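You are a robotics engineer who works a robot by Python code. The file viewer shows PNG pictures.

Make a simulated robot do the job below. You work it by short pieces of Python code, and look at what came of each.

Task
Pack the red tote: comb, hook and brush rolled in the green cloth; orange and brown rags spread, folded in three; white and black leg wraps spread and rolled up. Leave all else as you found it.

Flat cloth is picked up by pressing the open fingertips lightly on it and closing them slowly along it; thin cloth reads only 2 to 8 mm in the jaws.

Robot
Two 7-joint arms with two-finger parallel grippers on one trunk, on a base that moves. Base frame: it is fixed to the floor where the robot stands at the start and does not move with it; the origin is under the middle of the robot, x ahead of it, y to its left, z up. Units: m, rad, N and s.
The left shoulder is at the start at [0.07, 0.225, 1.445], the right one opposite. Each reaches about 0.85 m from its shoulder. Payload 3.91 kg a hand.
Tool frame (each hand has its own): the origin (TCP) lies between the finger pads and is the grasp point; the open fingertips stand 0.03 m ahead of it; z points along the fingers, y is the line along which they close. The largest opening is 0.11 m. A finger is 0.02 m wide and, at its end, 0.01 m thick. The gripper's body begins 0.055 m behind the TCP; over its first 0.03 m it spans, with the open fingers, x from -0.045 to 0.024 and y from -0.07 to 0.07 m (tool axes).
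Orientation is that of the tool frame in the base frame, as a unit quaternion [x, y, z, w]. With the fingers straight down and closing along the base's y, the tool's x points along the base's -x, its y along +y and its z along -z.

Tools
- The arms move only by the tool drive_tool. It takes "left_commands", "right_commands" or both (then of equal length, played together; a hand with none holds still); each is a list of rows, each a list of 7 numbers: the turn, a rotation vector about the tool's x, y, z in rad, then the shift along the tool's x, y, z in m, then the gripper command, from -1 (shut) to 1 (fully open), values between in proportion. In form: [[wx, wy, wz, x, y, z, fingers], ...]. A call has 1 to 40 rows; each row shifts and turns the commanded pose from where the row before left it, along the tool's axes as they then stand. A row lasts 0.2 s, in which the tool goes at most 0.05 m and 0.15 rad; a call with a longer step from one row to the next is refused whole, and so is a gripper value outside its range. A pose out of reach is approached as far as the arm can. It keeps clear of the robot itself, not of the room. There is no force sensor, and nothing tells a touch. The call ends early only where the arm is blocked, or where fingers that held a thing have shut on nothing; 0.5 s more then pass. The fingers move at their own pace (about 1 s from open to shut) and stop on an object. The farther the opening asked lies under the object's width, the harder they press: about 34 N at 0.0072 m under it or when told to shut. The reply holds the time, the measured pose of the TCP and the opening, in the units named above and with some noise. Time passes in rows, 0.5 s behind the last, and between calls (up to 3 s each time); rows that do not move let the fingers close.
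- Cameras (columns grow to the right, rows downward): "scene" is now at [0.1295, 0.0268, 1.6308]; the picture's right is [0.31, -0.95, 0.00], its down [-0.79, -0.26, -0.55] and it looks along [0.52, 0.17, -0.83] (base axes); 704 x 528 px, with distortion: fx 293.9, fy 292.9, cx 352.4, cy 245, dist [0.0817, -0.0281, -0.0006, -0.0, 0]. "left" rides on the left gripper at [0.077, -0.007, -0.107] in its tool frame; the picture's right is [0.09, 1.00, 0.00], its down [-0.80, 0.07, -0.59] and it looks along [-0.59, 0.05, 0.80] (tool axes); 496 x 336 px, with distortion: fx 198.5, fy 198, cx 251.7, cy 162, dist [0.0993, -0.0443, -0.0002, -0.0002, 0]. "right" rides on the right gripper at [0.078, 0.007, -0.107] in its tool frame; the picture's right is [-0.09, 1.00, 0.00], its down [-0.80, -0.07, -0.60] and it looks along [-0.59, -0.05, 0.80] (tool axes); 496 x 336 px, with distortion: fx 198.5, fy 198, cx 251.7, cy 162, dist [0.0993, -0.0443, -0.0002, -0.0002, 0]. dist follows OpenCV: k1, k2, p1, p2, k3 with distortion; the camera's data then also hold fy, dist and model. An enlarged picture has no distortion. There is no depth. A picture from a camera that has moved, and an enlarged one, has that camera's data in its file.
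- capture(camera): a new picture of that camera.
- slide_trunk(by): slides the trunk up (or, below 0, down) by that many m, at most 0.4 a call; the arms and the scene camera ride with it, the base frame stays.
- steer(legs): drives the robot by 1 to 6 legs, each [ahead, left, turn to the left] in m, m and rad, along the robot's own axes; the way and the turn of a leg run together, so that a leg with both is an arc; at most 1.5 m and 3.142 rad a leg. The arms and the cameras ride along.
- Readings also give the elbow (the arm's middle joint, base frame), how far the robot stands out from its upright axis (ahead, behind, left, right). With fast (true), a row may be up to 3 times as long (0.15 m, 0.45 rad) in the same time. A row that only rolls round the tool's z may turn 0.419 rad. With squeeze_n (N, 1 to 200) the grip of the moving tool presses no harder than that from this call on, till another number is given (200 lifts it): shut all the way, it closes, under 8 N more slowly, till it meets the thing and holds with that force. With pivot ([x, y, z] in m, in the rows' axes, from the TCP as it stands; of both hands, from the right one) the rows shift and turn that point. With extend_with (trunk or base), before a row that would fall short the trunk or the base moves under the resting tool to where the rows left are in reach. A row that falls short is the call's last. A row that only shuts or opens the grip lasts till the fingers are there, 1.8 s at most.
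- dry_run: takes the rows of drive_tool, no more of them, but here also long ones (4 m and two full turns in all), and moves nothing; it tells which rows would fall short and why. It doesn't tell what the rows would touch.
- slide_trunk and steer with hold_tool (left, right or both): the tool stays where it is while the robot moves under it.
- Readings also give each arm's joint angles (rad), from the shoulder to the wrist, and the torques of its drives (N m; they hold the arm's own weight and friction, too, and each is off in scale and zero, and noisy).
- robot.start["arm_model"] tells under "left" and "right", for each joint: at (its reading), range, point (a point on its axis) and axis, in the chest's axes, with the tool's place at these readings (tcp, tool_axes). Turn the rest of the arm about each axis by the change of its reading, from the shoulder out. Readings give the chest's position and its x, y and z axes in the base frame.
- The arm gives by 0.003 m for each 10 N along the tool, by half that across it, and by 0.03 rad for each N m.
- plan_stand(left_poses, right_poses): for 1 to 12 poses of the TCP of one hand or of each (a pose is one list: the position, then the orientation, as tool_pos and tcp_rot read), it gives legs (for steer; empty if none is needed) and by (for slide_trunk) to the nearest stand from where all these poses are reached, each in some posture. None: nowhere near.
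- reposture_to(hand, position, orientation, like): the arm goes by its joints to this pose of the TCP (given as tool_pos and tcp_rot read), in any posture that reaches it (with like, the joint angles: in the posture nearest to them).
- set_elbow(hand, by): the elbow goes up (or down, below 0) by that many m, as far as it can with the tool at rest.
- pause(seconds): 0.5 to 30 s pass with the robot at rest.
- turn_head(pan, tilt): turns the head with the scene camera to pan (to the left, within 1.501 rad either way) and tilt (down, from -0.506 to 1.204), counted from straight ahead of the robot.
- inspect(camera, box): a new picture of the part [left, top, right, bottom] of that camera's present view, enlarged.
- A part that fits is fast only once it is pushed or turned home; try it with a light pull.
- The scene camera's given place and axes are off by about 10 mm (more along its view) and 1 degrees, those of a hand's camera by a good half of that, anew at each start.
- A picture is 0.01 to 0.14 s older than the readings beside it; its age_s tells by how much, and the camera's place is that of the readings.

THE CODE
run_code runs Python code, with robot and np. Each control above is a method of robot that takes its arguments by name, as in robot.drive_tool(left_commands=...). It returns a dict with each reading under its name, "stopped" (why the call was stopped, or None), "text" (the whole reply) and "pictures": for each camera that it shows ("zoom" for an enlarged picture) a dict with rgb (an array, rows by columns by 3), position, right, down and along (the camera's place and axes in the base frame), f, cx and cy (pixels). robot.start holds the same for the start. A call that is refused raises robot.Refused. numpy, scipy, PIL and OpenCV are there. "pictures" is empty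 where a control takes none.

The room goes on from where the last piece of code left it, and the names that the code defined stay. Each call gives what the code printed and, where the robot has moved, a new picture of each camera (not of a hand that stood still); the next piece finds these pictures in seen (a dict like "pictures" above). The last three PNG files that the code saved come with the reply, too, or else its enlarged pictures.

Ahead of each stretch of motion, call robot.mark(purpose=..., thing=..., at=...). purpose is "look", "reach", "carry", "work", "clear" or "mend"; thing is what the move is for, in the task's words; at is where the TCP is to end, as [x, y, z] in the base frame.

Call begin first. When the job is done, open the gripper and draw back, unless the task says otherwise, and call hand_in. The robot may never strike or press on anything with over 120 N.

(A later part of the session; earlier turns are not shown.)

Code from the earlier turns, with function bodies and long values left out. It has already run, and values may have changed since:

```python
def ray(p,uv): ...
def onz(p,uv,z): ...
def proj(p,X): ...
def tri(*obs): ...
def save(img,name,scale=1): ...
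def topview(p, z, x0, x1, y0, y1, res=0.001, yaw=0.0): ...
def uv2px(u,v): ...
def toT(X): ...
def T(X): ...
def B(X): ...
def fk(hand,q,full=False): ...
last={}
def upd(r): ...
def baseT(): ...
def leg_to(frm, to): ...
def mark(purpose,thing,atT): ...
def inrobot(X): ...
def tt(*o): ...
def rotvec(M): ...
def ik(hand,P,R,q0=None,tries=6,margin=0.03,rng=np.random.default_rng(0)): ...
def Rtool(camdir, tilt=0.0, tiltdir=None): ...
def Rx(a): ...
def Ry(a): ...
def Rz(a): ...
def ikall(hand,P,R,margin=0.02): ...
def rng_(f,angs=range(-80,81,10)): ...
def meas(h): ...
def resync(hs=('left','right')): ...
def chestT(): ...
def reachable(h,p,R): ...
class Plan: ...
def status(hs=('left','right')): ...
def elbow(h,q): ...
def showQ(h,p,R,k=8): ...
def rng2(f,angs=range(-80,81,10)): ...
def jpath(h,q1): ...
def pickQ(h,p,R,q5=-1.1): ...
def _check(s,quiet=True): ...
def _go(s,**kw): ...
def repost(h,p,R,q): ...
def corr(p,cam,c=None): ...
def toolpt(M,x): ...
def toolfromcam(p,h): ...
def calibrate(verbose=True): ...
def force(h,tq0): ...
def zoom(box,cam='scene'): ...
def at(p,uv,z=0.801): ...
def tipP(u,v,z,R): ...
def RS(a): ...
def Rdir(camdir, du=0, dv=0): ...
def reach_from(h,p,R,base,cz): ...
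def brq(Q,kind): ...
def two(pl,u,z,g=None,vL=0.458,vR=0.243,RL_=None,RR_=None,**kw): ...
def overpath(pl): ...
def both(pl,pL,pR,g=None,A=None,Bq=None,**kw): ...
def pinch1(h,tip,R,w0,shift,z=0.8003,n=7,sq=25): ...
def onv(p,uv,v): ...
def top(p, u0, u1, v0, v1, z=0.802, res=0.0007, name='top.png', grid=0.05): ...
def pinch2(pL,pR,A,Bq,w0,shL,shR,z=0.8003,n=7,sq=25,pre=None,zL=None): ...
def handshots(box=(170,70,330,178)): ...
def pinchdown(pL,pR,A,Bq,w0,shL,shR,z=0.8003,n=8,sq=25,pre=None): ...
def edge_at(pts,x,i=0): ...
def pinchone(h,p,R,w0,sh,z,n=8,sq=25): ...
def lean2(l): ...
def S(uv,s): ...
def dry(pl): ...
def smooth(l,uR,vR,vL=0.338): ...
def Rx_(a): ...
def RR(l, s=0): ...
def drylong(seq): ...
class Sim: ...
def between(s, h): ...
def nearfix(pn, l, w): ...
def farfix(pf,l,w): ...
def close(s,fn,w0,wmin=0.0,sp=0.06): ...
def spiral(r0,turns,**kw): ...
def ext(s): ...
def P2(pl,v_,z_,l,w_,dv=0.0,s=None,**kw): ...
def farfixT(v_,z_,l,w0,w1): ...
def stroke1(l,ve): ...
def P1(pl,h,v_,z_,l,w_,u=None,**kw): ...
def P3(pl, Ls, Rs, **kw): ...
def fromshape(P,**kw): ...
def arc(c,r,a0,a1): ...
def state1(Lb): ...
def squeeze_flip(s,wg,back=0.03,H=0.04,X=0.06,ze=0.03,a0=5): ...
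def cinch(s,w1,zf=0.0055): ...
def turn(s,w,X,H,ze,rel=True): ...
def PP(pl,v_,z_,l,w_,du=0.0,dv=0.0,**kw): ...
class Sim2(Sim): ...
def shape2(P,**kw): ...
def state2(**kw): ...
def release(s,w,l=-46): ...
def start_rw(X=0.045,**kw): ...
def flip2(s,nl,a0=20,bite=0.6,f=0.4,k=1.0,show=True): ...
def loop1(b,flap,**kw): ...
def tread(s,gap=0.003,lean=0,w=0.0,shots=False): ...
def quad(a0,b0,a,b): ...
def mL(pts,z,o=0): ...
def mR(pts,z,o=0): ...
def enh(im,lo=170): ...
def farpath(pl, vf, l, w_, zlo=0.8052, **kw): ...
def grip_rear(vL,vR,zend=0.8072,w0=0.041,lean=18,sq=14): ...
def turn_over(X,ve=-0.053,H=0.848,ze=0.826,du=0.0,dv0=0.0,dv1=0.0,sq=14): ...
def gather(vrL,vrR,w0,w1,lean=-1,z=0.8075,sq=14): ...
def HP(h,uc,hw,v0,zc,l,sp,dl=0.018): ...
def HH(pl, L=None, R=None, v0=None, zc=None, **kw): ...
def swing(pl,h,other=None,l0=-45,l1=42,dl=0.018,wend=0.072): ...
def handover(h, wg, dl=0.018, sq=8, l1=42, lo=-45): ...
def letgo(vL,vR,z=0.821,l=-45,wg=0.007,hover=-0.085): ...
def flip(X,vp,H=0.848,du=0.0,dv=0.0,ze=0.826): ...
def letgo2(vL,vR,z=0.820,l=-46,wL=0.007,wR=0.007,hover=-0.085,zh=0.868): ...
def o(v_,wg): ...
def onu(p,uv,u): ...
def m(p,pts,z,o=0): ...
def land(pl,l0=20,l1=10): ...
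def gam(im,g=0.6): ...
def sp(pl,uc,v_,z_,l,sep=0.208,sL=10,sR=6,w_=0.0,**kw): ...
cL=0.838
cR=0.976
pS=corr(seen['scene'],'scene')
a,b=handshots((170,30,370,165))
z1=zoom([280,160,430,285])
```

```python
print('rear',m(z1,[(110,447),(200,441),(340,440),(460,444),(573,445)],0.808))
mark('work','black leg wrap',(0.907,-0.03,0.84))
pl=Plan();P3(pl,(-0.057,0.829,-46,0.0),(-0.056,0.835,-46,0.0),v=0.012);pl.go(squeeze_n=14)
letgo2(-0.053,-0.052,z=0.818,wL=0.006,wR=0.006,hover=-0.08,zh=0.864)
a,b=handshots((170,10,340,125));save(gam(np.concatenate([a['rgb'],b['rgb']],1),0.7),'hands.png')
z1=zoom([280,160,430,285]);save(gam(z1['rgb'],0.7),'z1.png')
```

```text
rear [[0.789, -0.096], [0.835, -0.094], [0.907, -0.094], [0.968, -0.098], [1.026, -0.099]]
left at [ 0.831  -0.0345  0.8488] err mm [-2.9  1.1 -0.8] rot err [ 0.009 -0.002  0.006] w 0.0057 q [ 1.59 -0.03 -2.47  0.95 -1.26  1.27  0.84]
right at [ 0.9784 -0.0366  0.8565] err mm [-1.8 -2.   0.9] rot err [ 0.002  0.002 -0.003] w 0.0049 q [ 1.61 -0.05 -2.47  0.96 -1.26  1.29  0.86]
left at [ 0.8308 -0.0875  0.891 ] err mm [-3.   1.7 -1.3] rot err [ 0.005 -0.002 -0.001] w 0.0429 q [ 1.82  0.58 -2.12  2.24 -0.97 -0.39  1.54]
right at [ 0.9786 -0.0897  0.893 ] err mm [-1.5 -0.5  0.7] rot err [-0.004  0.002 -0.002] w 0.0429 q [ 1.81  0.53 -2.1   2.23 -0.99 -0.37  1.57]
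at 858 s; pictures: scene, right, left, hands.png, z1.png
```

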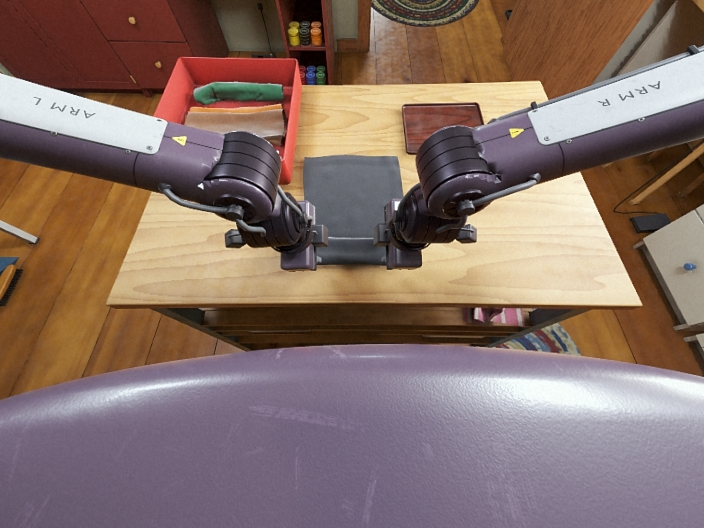

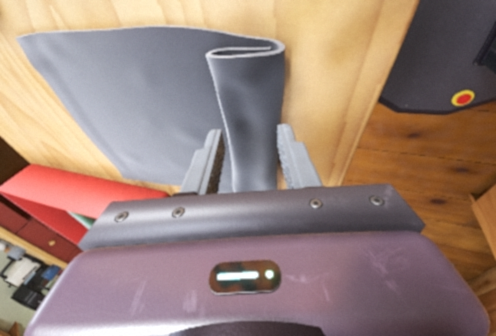

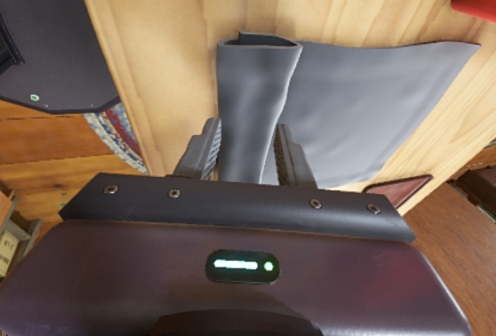

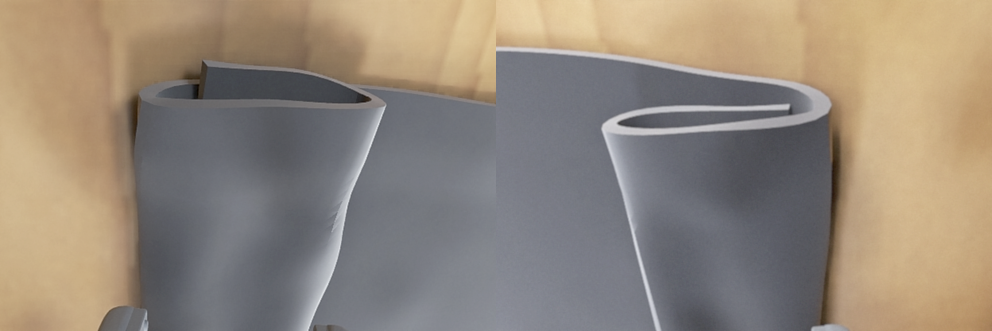

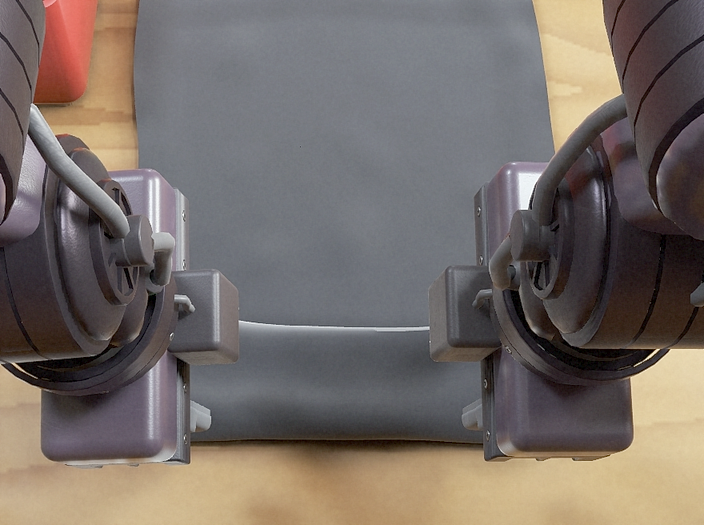

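```python
def rearv(a,b,pa,pb):
    LA=np.array(m(a,pa,0.809));RB=np.array(m(b,pb,0.809,496))
    return float(np.interp(cL,LA[:,0],LA[:,1])),float(np.interp(cR,RB[::-1,0],RB[::-1,1]))
vL,vR=rearv(a,b,[(139,95),(136,160),(138,230),(141,300)],[(831,105),(831,170),(828,240),(822,310)]);print(vL,vR)
print('front',m(a,[(385,105),(345,230)],0.812),m(b,[(602,128),(635,230)],0.812,496))
mark('reach','black leg wrap',(0.907,-0.095,0.836))
grip_rear(vL,vR,zend=0.8062,w0=0.039,lean=15)
print(last['left_width'],last['right_width'])
mark('work','black leg wrap',(0.907,-0.04,0.845))
flip(0.069,-0.131,H=0.849,dv=-0.001,ze=0.825)
a,b=handshots((170,30,370,165));save(gam(np.concatenate([a['rgb'],b['rgb']],1),0.7),'hands.png')
z1=zoom([280,160,430,285]);save(gam(z1['rgb'],0.7),'z1.png')
```

```text
-0.092 -0.09665384615384616
front [[0.789, -0.017], [0.828, -0.021]] [[1.018, -0.028], [0.986, -0.031]]
left at [ 0.8321 -0.0938  0.8367] err mm [-1.7  0.9  1.8] rot err [ 0.008 -0.002  0.005] w 0.0073 q [ 1.69  0.54 -2.18  2.14 -0.87 -0.44  1.45]
right at [ 0.9779 -0.1004  0.838 ] err mm [-2.3 -1.1  3.1] rot err [ 0.004  0.007 -0.001] w 0.0088 q [ 1.69  0.5  -2.17  2.14 -0.88 -0.44  1.49]
0.0073 0.0088
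left at [ 0.8317 -0.0382  0.8443] err mm [-2.1  1.4 -1.3] rot err [0.003 0.    0.005] w 0.0049 q [ 1.58 -0.02 -2.47  0.95 -1.26  1.25  0.84]
right at [ 0.9789 -0.0439  0.8456] err mm [-1.3 -2.3 -0. ] rot err [ 0.004  0.003 -0.001] w 0.0057 q [ 1.58 -0.03 -2.44  0.97 -1.25  1.23  0.87]
at 865 s; pictures: scene, right, left, hands.png, z1.png
```

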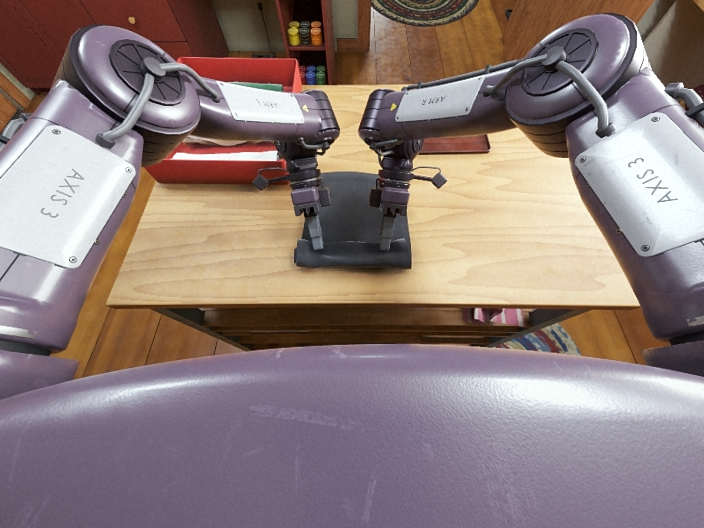

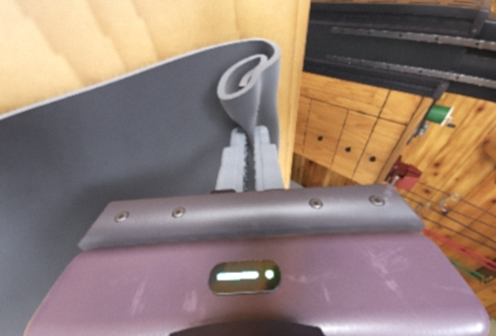

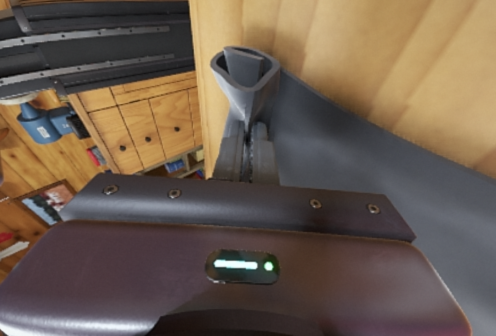

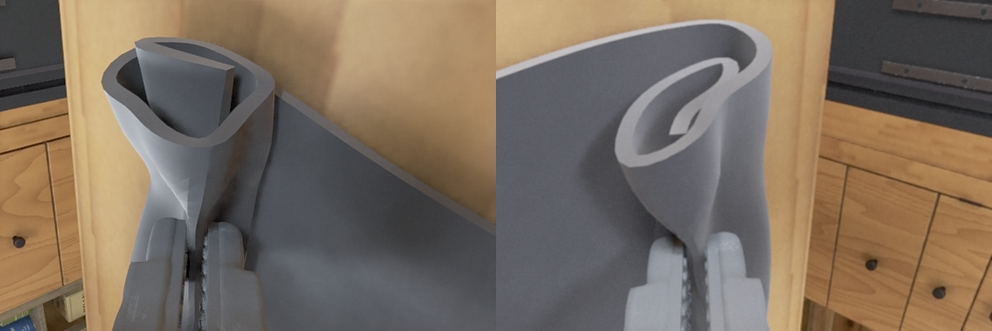

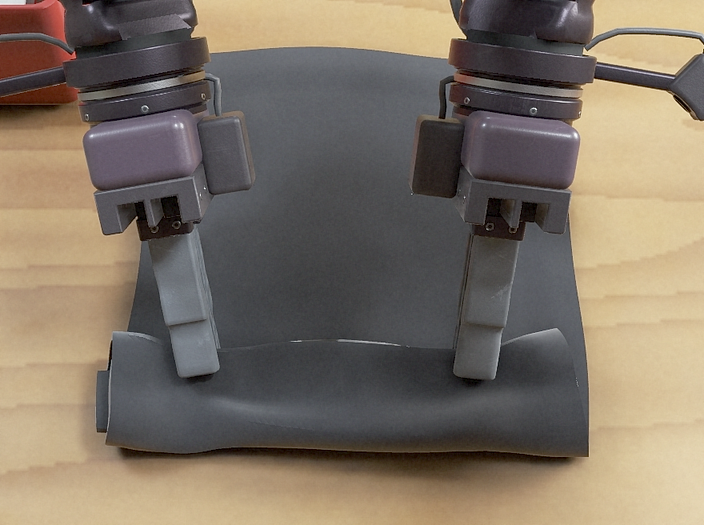

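```python
mark('work','black leg wrap',(0.907,-0.03,0.84))
letgo2(-0.052,-0.056,z=0.820,wL=0.006,wR=0.006,hover=-0.083,zh=0.868)
a,b=handshots((170,10,340,125));save(gam(np.concatenate([a['rgb'],b['rgb']],1),0.7),'hands.png')
z1=zoom([280,160,430,285]);save(gam(z1['rgb'],0.7),'z1.png')
```

```text
left at [ 0.8316 -0.0907  0.8947] err mm [-2.2  1.5 -1.6] rot err [-0.001  0.004  0.006] w 0.0429 q [ 1.82  0.57 -2.1   2.25 -1.   -0.38  1.56]
right at [ 0.9785 -0.0931  0.8966] err mm [-1.7 -0.9  0.3] rot err [-0.004  0.005 -0.003] w 0.0426 q [ 1.82  0.53 -2.09  2.24 -1.   -0.37  1.59]
at 870 s; pictures: scene, right, left, hands.png, z1.png
```

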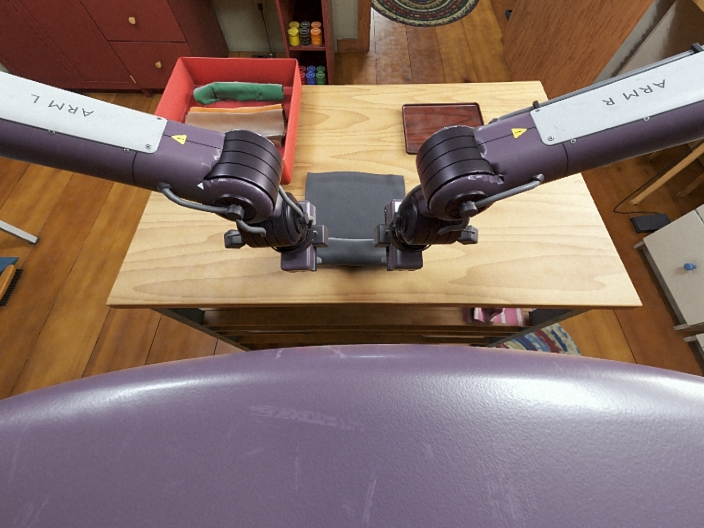

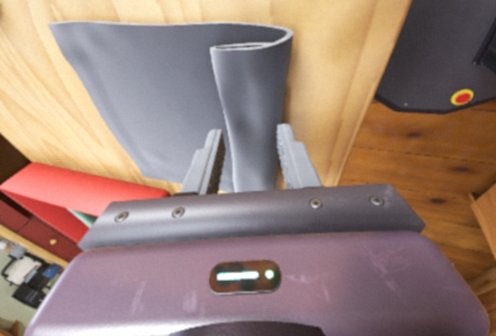

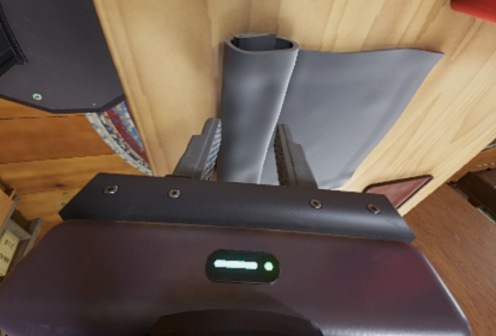

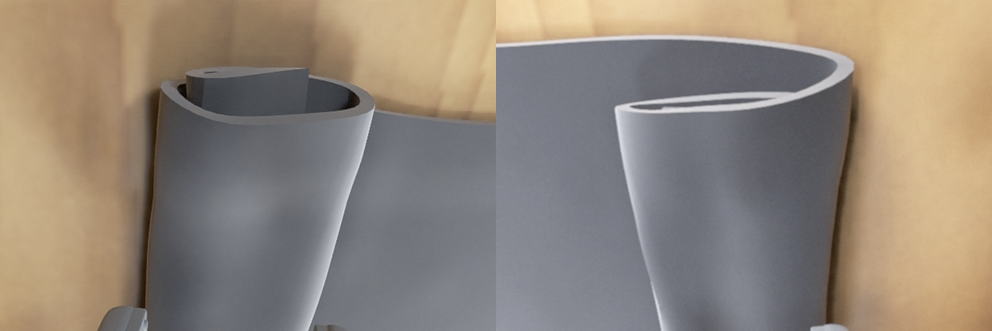

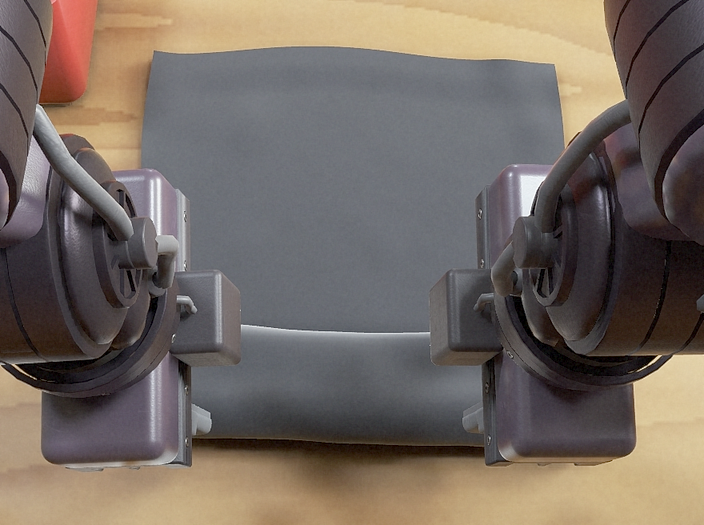

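```python
vL,vR=rearv(a,b,[(160,90),(155,160),(149,230),(147,300)],[(853,66),(846,150),(836,230),(826,310)]);print(vL,vR)
print('front',m(a,[(375,107),(335,230)],0.812),m(b,[(615,108),(640,230)],0.812,496),'tail',m(z1,[(154,52),(340,46),(555,64)],0.803))
print('ends',m(a,[(187,72),(162,85)],0.812),m(b,[(853,66),(615,108)],0.812,496))
mark('reach','black leg wrap',(0.912,-0.097,0.836))
cL+=0.005;cR+=0.005
grip_rear(vL,vR,zend=0.8068,w0=0.040,lean=17)
print(last['left_width'],last['right_width'])
mark('work','black leg wrap',(0.918,-0.04,0.845))
cL+=0.006;cR+=0.006
flip(0.072,-0.133,H=0.850,dv=-0.002,ze=0.826)
a,b=handshots((170,30,370,165));save(gam(np.concatenate([a['rgb'],b['rgb']],1),0.7),'hands.png')
z1=zoom([280,160,430,285]);save(gam(z1['rgb'],0.7),'z1.png')
```

```text
-0.09236 -0.10126666666666667
front [[0.791, -0.022], [0.83, -0.027]] [[1.023, -0.035], [0.984, -0.035]] tail [[0.797, 0.17], [0.911, 0.172], [1.042, 0.155]]
ends [[0.783, -0.081], [0.786, -0.088]] [[1.032, -0.106], [1.023, -0.035]]
left at [ 0.8374 -0.0929  0.8368] err mm [-1.4  3.1  1.6] rot err [0.014 0.    0.007] w 0.0169 q [ 1.68  0.51 -2.18  2.14 -0.87 -0.5   1.47]
right at [ 0.9823 -0.1053  0.8382] err mm [-2.9 -0.3  3. ] rot err [ 0.007  0.005 -0.003] w 0.0164 q [ 1.68  0.5  -2.19  2.17 -0.88 -0.51  1.5 ]
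0.0169 0.0164
left at [ 0.8427 -0.0362  0.8442] err mm [-2.1  1.4 -2.4] rot err [ 0.003 -0.001  0.001] w 0.0122 q [ 1.58 -0.05 -2.48  0.94 -1.23  1.28  0.88]
right at [ 0.9886 -0.0427  0.8461] err mm [-2.6 -1.  -0.5] rot err [-0.     0.002 -0.   ] w 0.0125 q [ 1.6  -0.01 -2.46  1.   -1.22  1.24  0.88]
at 876 s; pictures: scene, right, left, hands.png, z1.png
```

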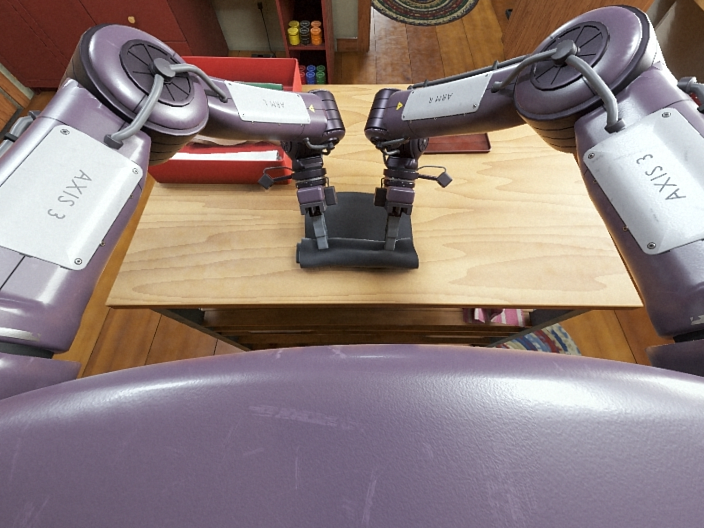

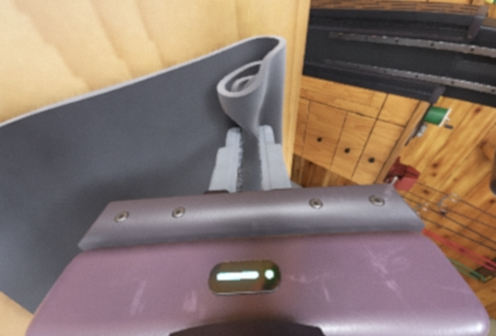

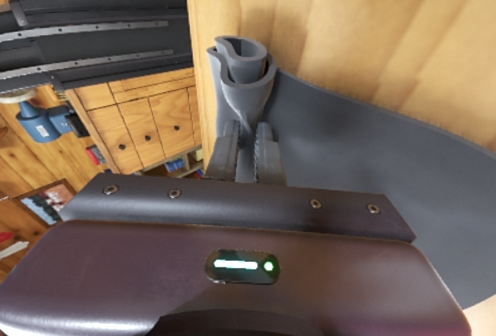

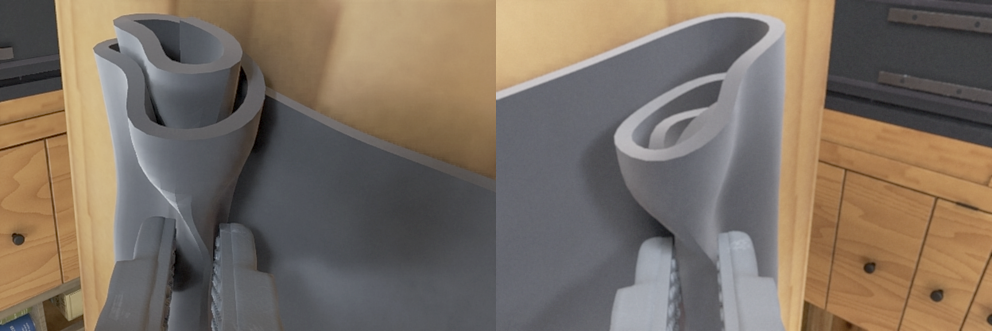

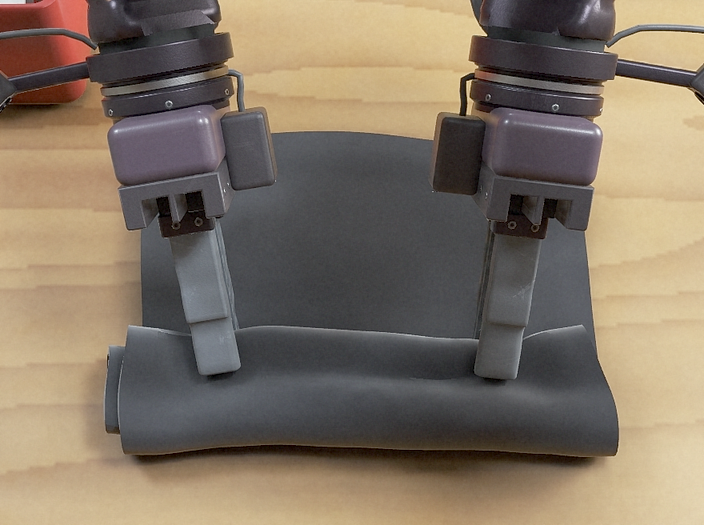

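```python
mark('work','black leg wrap',(0.918,-0.03,0.84))
letgo2(-0.055,-0.058,z=0.823,wL=0.012,wR=0.012,hover=-0.085,zh=0.872)
a,b=handshots((170,10,340,125));save(gam(np.concatenate([a['rgb'],b['rgb']],1),0.7),'hands.png')
z1=zoom([280,160,430,285]);save(gam(z1['rgb'],0.7),'z1.png')
```

```text
left at [ 0.8429 -0.0928  0.8986] err mm [-1.9  1.4 -1.7] rot err [ 0.003 -0.004  0.001] w 0.0432 q [ 1.82  0.54 -2.08  2.25 -1.01 -0.38  1.59]
right at [ 0.9889 -0.0949  0.9007] err mm [-2.2 -0.7  0.4] rot err [-0.005  0.001 -0.004] w 0.0426 q [ 1.85  0.57 -2.11  2.27 -0.99 -0.36  1.58]
at 886 s; pictures: scene, right, left, hands.png, z1.png
```

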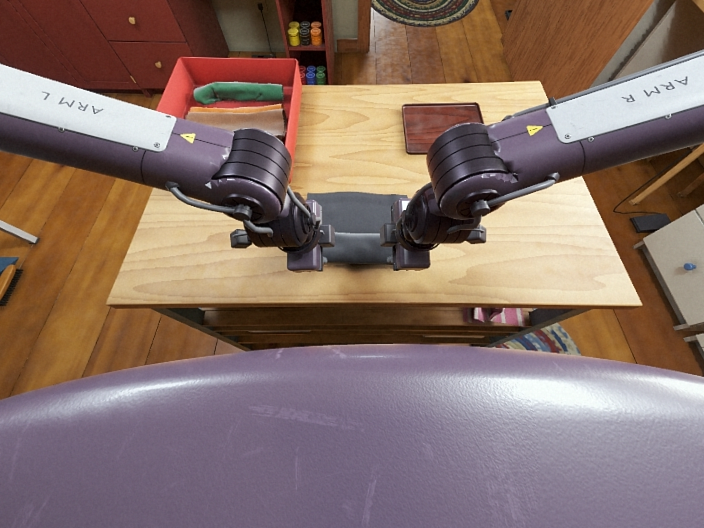

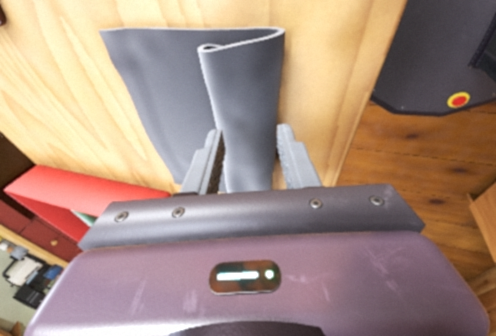

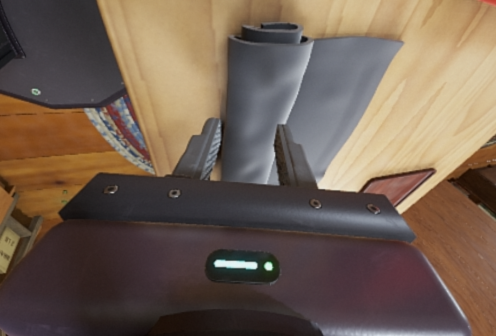

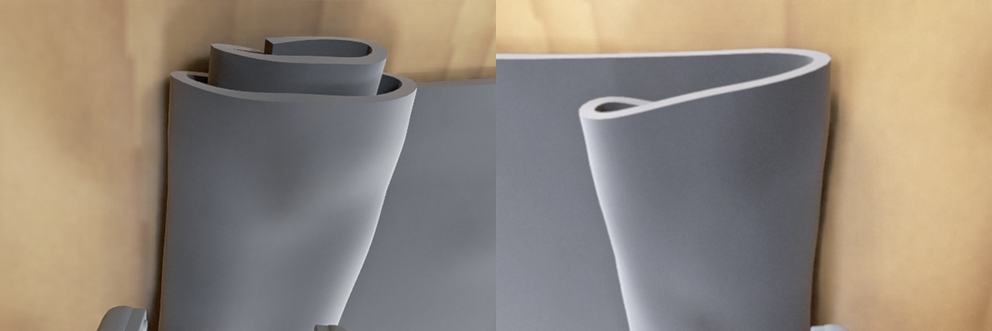

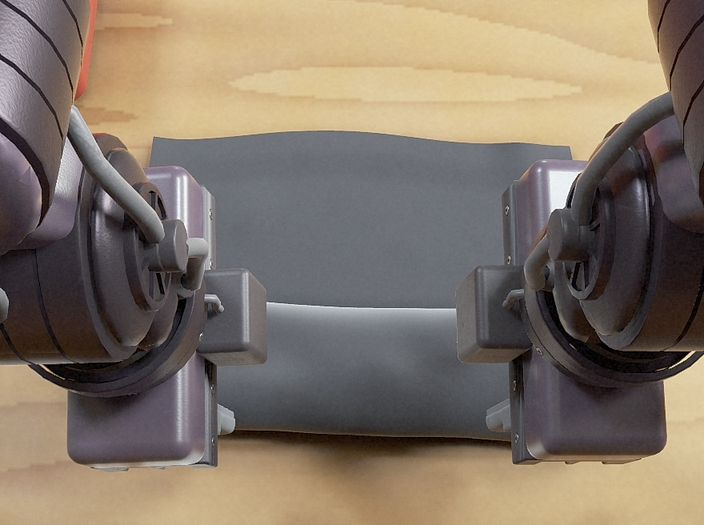

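```python
vL,vR=rearv(a,b,[(170,77),(167,160),(164,230),(163,300)],[(831,58),(826,150),(818,230),(811,310)]);print(vL,vR)
print('front',m(a,[(417,88),(372,230)],0.812),m(b,[(579,113),(607,230)],0.812,496),'tail',m(z1,[(153,137),(340,131),(569,147)],0.803))
mark('reach','black leg wrap',(0.921,-0.092,0.837))
cL+=0.002;cR+=0.002
grip_rear(vL,vR,zend=0.8072,w0=0.041,lean=18)
print(last['left_width'],last['right_width'])
mark('work','black leg wrap',(0.924,-0.04,0.845))
cL+=0.003;cR+=0.003
flip(0.075,-0.134,H=0.852,dv=-0.003,ze=0.827)
a,b=handshots((170,30,370,165));save(gam(np.concatenate([a['rgb'],b['rgb']],1),0.7),'hands.png')
z1=zoom([280,160,430,285]);save(gam(z1['rgb'],0.7),'z1.png')
```

```text
-0.08723076923076922 -0.09722580645161291
front [[0.799, -0.008], [0.845, -0.011]] [[1.031, -0.021], [0.992, -0.021]] tail [[0.8, 0.105], [0.91, 0.107], [1.044, 0.092]]
left at [ 0.8457 -0.0892  0.8382] err mm [-1.1  2.2  2.7] rot err [ 0.017 -0.003  0.   ] w 0.0169 q [ 1.68  0.49 -2.17  2.13 -0.88 -0.51  1.48]
right at [ 0.9898 -0.103   0.8387] err mm [-3.4 -1.6  3.2] rot err [0.007 0.004 0.004] w 0.0143 q [ 1.7   0.53 -2.22  2.19 -0.85 -0.52  1.46]
0.0169 0.0143
left at [ 0.8478 -0.0325  0.8455] err mm [-2.   2.1 -2.1] rot err [ 0.005 -0.     0.005] w 0.0112 q [ 1.58 -0.08 -2.5   0.9  -1.22  1.31  0.88]
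right at [ 0.9933 -0.0415  0.8485] err mm [-2.9 -0.9  0.9] rot err [ 0.002 -0.002 -0.003] w 0.0062 q [ 1.6  -0.01 -2.47  0.99 -1.24  1.25  0.86]
at 893 s; pictures: scene, right, left, hands.png, z1.png
```

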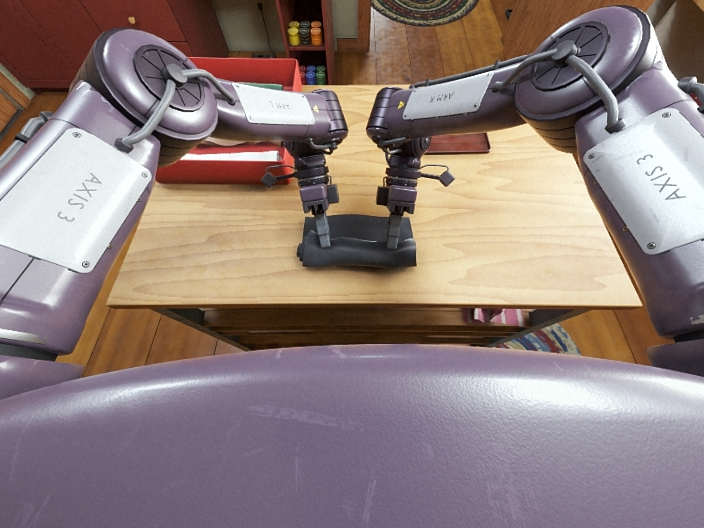

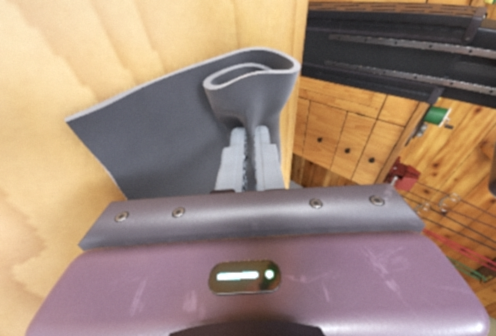

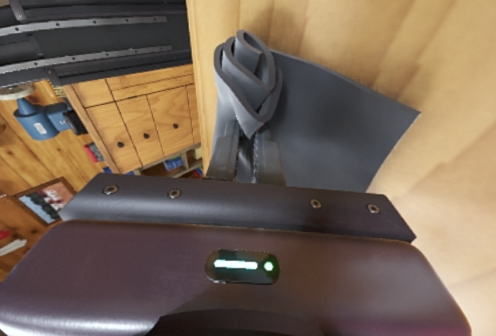

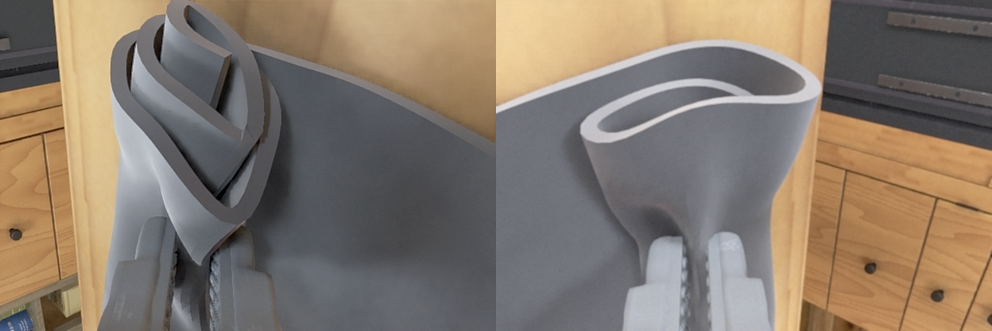

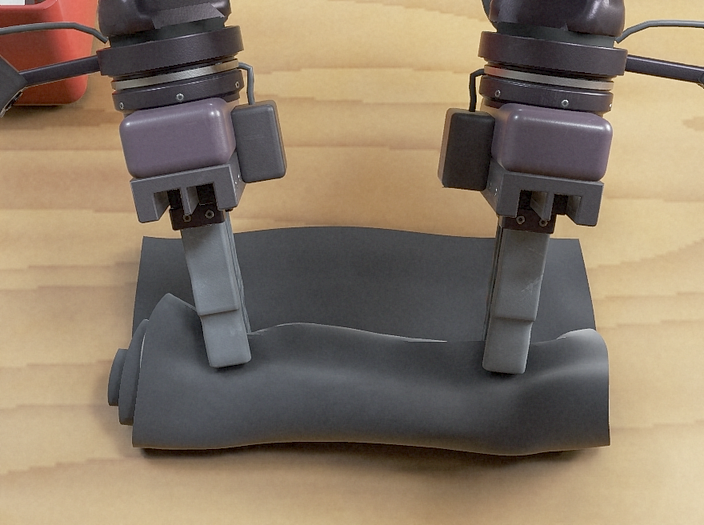

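```python
mark('work','black leg wrap',(0.924,-0.03,0.84))
letgo2(-0.053,-0.052,z=0.824,wL=0.011,wR=0.007,hover=-0.084,zh=0.876)
a,b=handshots((170,10,340,125));save(gam(np.concatenate([a['rgb'],b['rgb']],1),0.7),'hands.png')
z1=zoom([280,160,430,285]);save(gam(z1['rgb'],0.7),'z1.png')
```

```text
left at [ 0.848  -0.0918  0.902 ] err mm [-1.9  1.4 -2.3] rot err [ 0.002 -0.004  0.003] w 0.0432 q [ 1.82  0.52 -2.06  2.24 -1.03 -0.36  1.62]
right at [ 0.9932 -0.0933  0.9037] err mm [-3.  -0.2 -0.6] rot err [-0.002  0.002 -0.002] w 0.0403 q [ 1.87  0.59 -2.11  2.28 -0.99 -0.35  1.57]
at 903 s; pictures: scene, right, left, hands.png, z1.png
```

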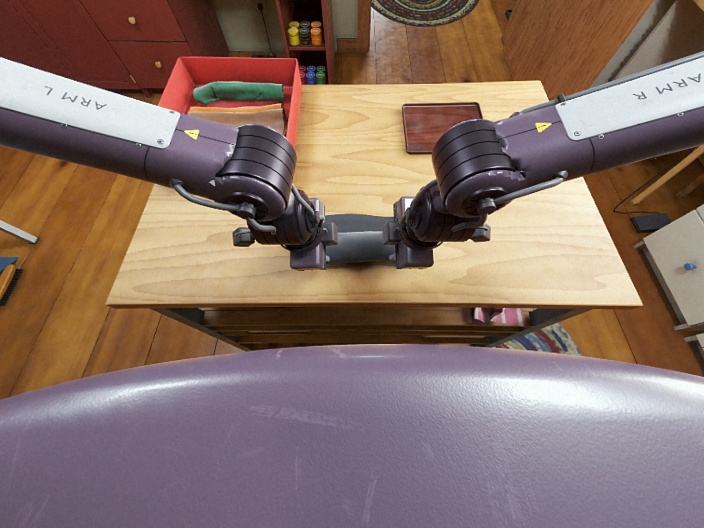

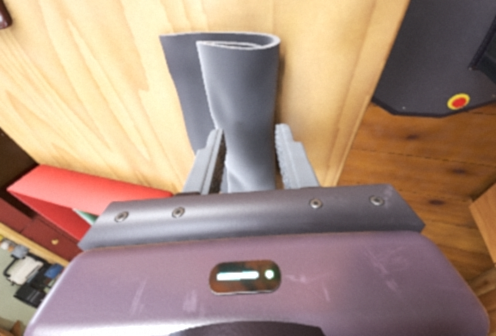

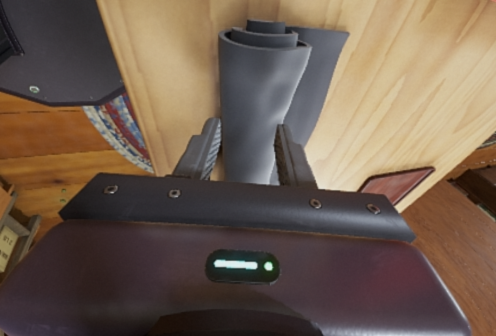

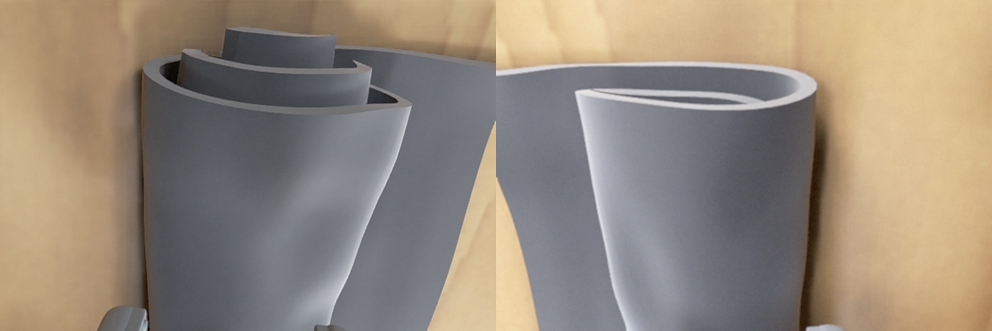

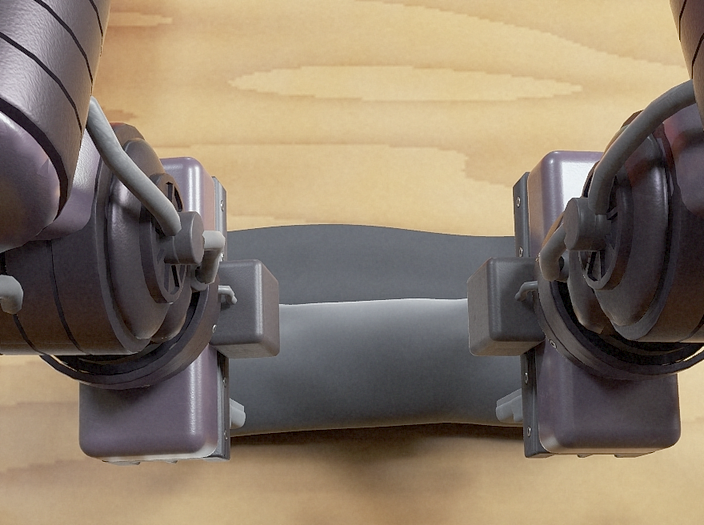

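```python
cL=0.853;cR=0.994
vL,vR=rearv(a,b,[(142,70),(144,160),(145,230),(147,300)],[(817,88),(812,150),(806,230),(804,310)]);print(vL,vR)
print('ends',m(a,[(225,30),(335,38),(142,70)],0.82),m(b,[(817,88),(576,93)],0.812,496),'tail',m(z1,[(230,231),(340,224),(510,236)],0.803))
mark('reach','black leg wrap',(0.9235,-0.094,0.837))
grip_rear(vL,vR,zend=0.8074,w0=0.046,lean=18)
print(last['left_width'],last['right_width'])
mark('carry','black leg wrap',(0.605,0.24,0.88))
pl=Plan();vm=(vL+vR)/2;P2(pl,vm+0.012,0.85,12,0.0,v=0.018);P2(pl,vm+0.03,0.91,10,0.0,v=0.025)
PP(pl,0.03,1.03,10,0.0,du=-0.0105,v=0.035);pl.go(squeeze_n=14)
cL-=0.0105;cR-=0.0105
a,b=handshots((130,0,380,170));save(gam(np.concatenate([a['rgb'],b['rgb']],1),0.7),'hands.png')
z1=zoom([260,115,450,215]);save(gam(z1['rgb'],0.7),'z1.png')
```

```text
-0.092 -0.09087096774193548
ends [[0.79, -0.072], [0.791, -0.041], [0.8, -0.094]] [[1.041, -0.095], [1.04, -0.018]] tail [[0.847, 0.037], [0.909, 0.04], [1.005, 0.03]]
left at [ 0.8483 -0.0914  0.8394] err mm [-0.6  4.8  3.7] rot err [ 0.02  -0.007  0.006] w 0.0289 q [ 1.68  0.47 -2.18  2.14 -0.88 -0.52  1.51]
right at [ 0.9943 -0.0935  0.8402] err mm [-3.9  1.5  4.5] rot err [ 0.015  0.007 -0.006] w 0.0286 q [ 1.71  0.55 -2.22  2.18 -0.84 -0.52  1.44]
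0.0289 0.0286
left at [0.8366 0.0261 1.0574] err mm [-1.7  1.3 -1.9] rot err [-0.001 -0.004  0.001] w 0.0127 q [ 2.09  0.53 -1.9   1.81 -1.21  0.3   1.31]
right at [0.9849 0.0253 1.0584] err mm [-2.8  0.4 -0.9] rot err [-0.     0.002  0.001] w 0.0161 q [ 2.11  0.52 -1.93  1.82 -1.19  0.32  1.31]
at 910 s; pictures: scene, right, left, hands.png, z1.png
```

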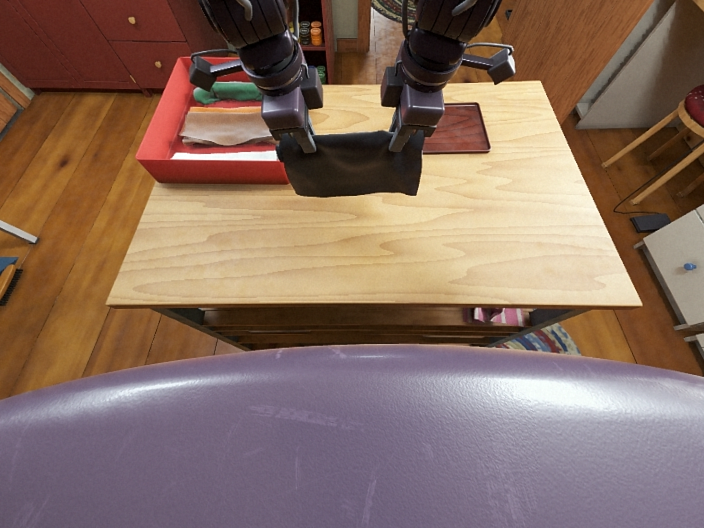

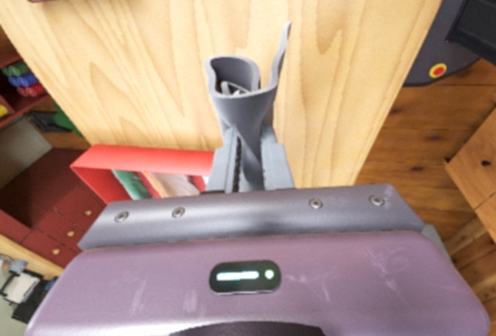

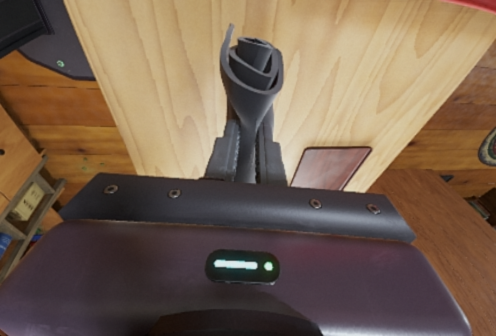

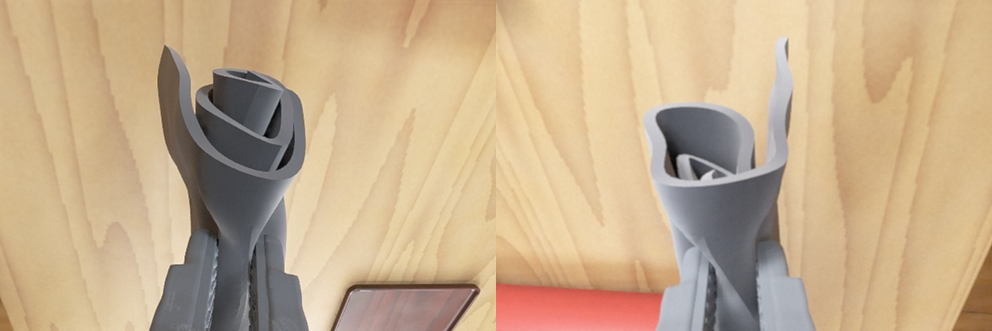

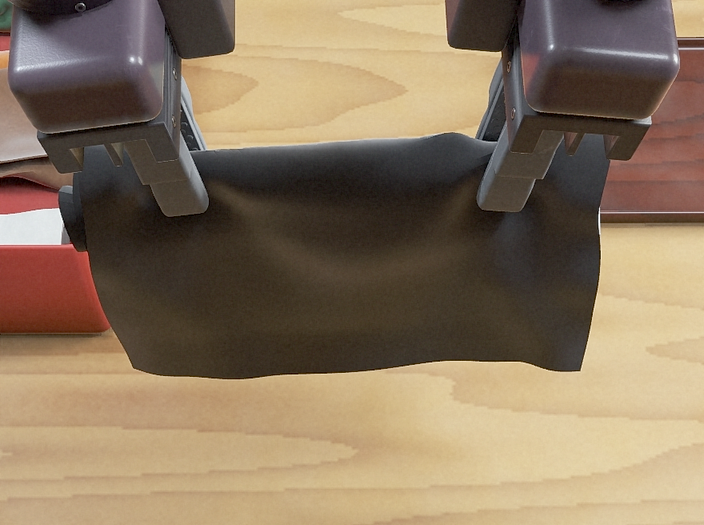

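```python
print('L corner',tt((z1,(133,368)),(a,(166,46))));print('R corner',tt((z1,(580,371)),(b,(785-496,39))))
print('core end',tt((z1,(72,245)),(a,(215,70))))
mark('carry','black leg wrap',(0.605,0.03,1.058))
r=upd(robot.steer(legs=[leg_to(baseT(),np.array([0.599,-0.457,np.pi/2]))]));resync();print(baseT());status()
a1=zoom([270,0,496,200],'left');b1=zoom([0,0,226,200],'right')
save(np.concatenate([a1['rgb'],b1['rgb']],1),'hands.png',1.4)
```

```text
L corner (array([0.7968, 0.0108, 0.9182]), [0.0024, 0.0024])
R corner (array([1.0369, 0.018 , 0.9047]), [0.0035, 0.0035])
core end (array([0.7834, 0.0244, 0.9977]), [0.0007, 0.0007])
[ 0.6118 -0.461   1.578 ]
left at [0.5314 0.0242 1.0577] err mm [0. 0. 0.] rot err [0. 0. 0.] w 0.0127 q [ 2.1   0.52 -1.89  1.83 -1.22  0.3   1.34]
right at [0.6797 0.0248 1.0585] err mm [0. 0. 0.] rot err [0. 0. 0.] w 0.0161 q [ 2.13  0.56 -1.92  1.86 -1.19  0.31  1.31]
at 913 s; pictures: scene, right, left, hands.png
```

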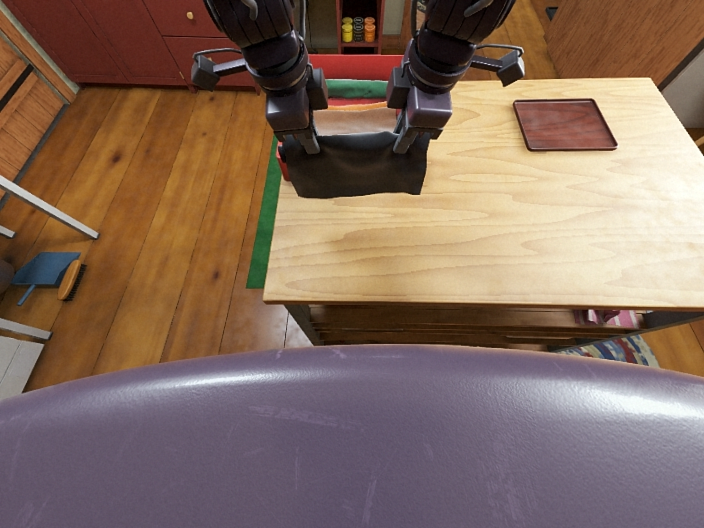

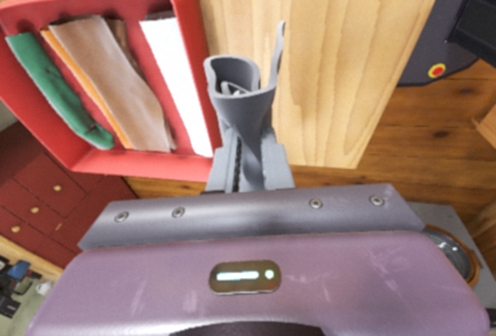

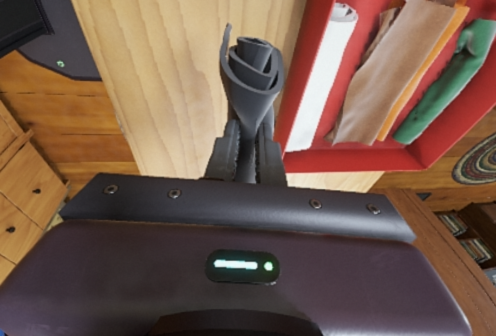

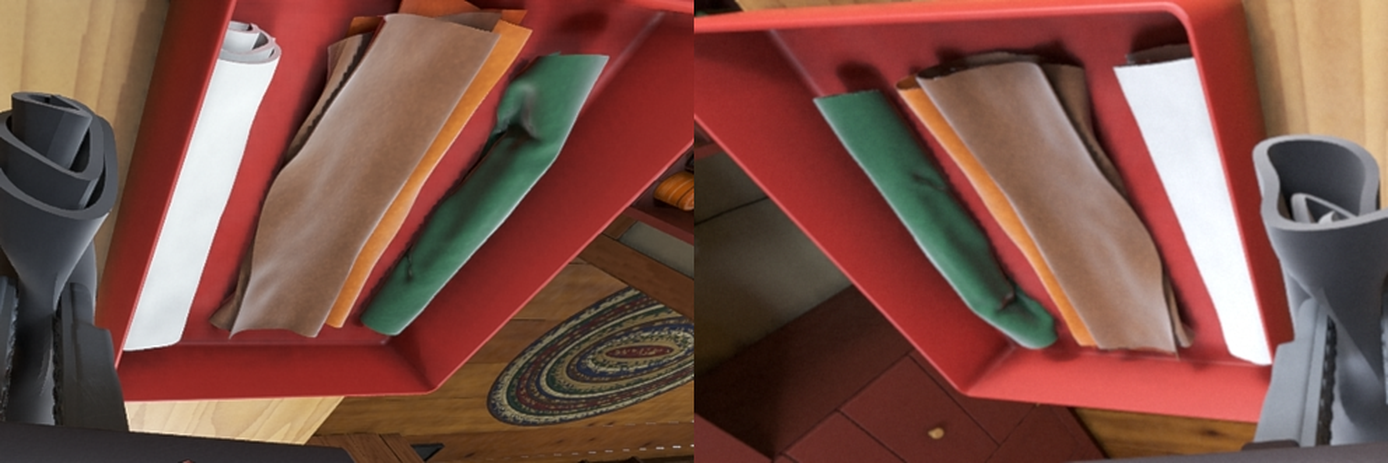

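```python
cL=0.529;cR=0.669
pl=Plan()
P2(pl,0.19,1.03,16,0.0,v=0.04);P2(pl,0.28,0.995,22,0.0,v=0.035);P2(pl,0.305,0.955,24,0.0,v=0.02)
P2(pl,0.275,0.92,20,0.0,v=0.014);P2(pl,0.245,0.895,14,0.0,v=0.012);P2(pl,0.233,0.878,10,0.0,v=0.01)
print(dry(pl))
mark('carry','black leg wrap',(0.599,0.228,0.907))
pl.go(squeeze_n=14)
a,b=handshots((130,10,380,180));save(gam(np.concatenate([a['rgb'],b['rgb']],1),0.75),'hands.png',1.4)
z3=zoom([270,70,440,200]);save(gam(z3['rgb'],0.8),'z3.png')
for l in(12,8,4):
    pl=Plan();P2(pl,0.258,0.85,l,0.0,v=0.01);print(l,dry(pl)[:150])
```

```text
every row is in reach
left at [0.5264 0.2276 0.9083] err mm [ 1.6 -0.3  1. ] rot err [ 0.001 -0.006 -0.003] w 0.0125 q [ 1.65 -0.01 -2.22  0.62 -0.97  0.54  0.82]
right at [0.6744 0.2272 0.908 ] err mm [ 1.3 -0.6  0.7] rot err [ 0.001 -0.002 -0.003] w 0.0151 q [ 1.66  0.   -2.23  0.66 -0.94  0.55  0.87]
12 every row is in reach
8 left hand would fall short: row 4 (row 4: joint 3 at its end (1 is at the shoulder); short by 0.009 m and 0.0 rad; another posture of the arm reaches 
4 left hand would fall short: row 3, 4 (row 3: joint 3 at its end (1 is at the shoulder); short by 0.009 m and 0.017 rad; another posture of the arm rea
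at 920 s; pictures: scene, right, left, hands.png, z3.png
```

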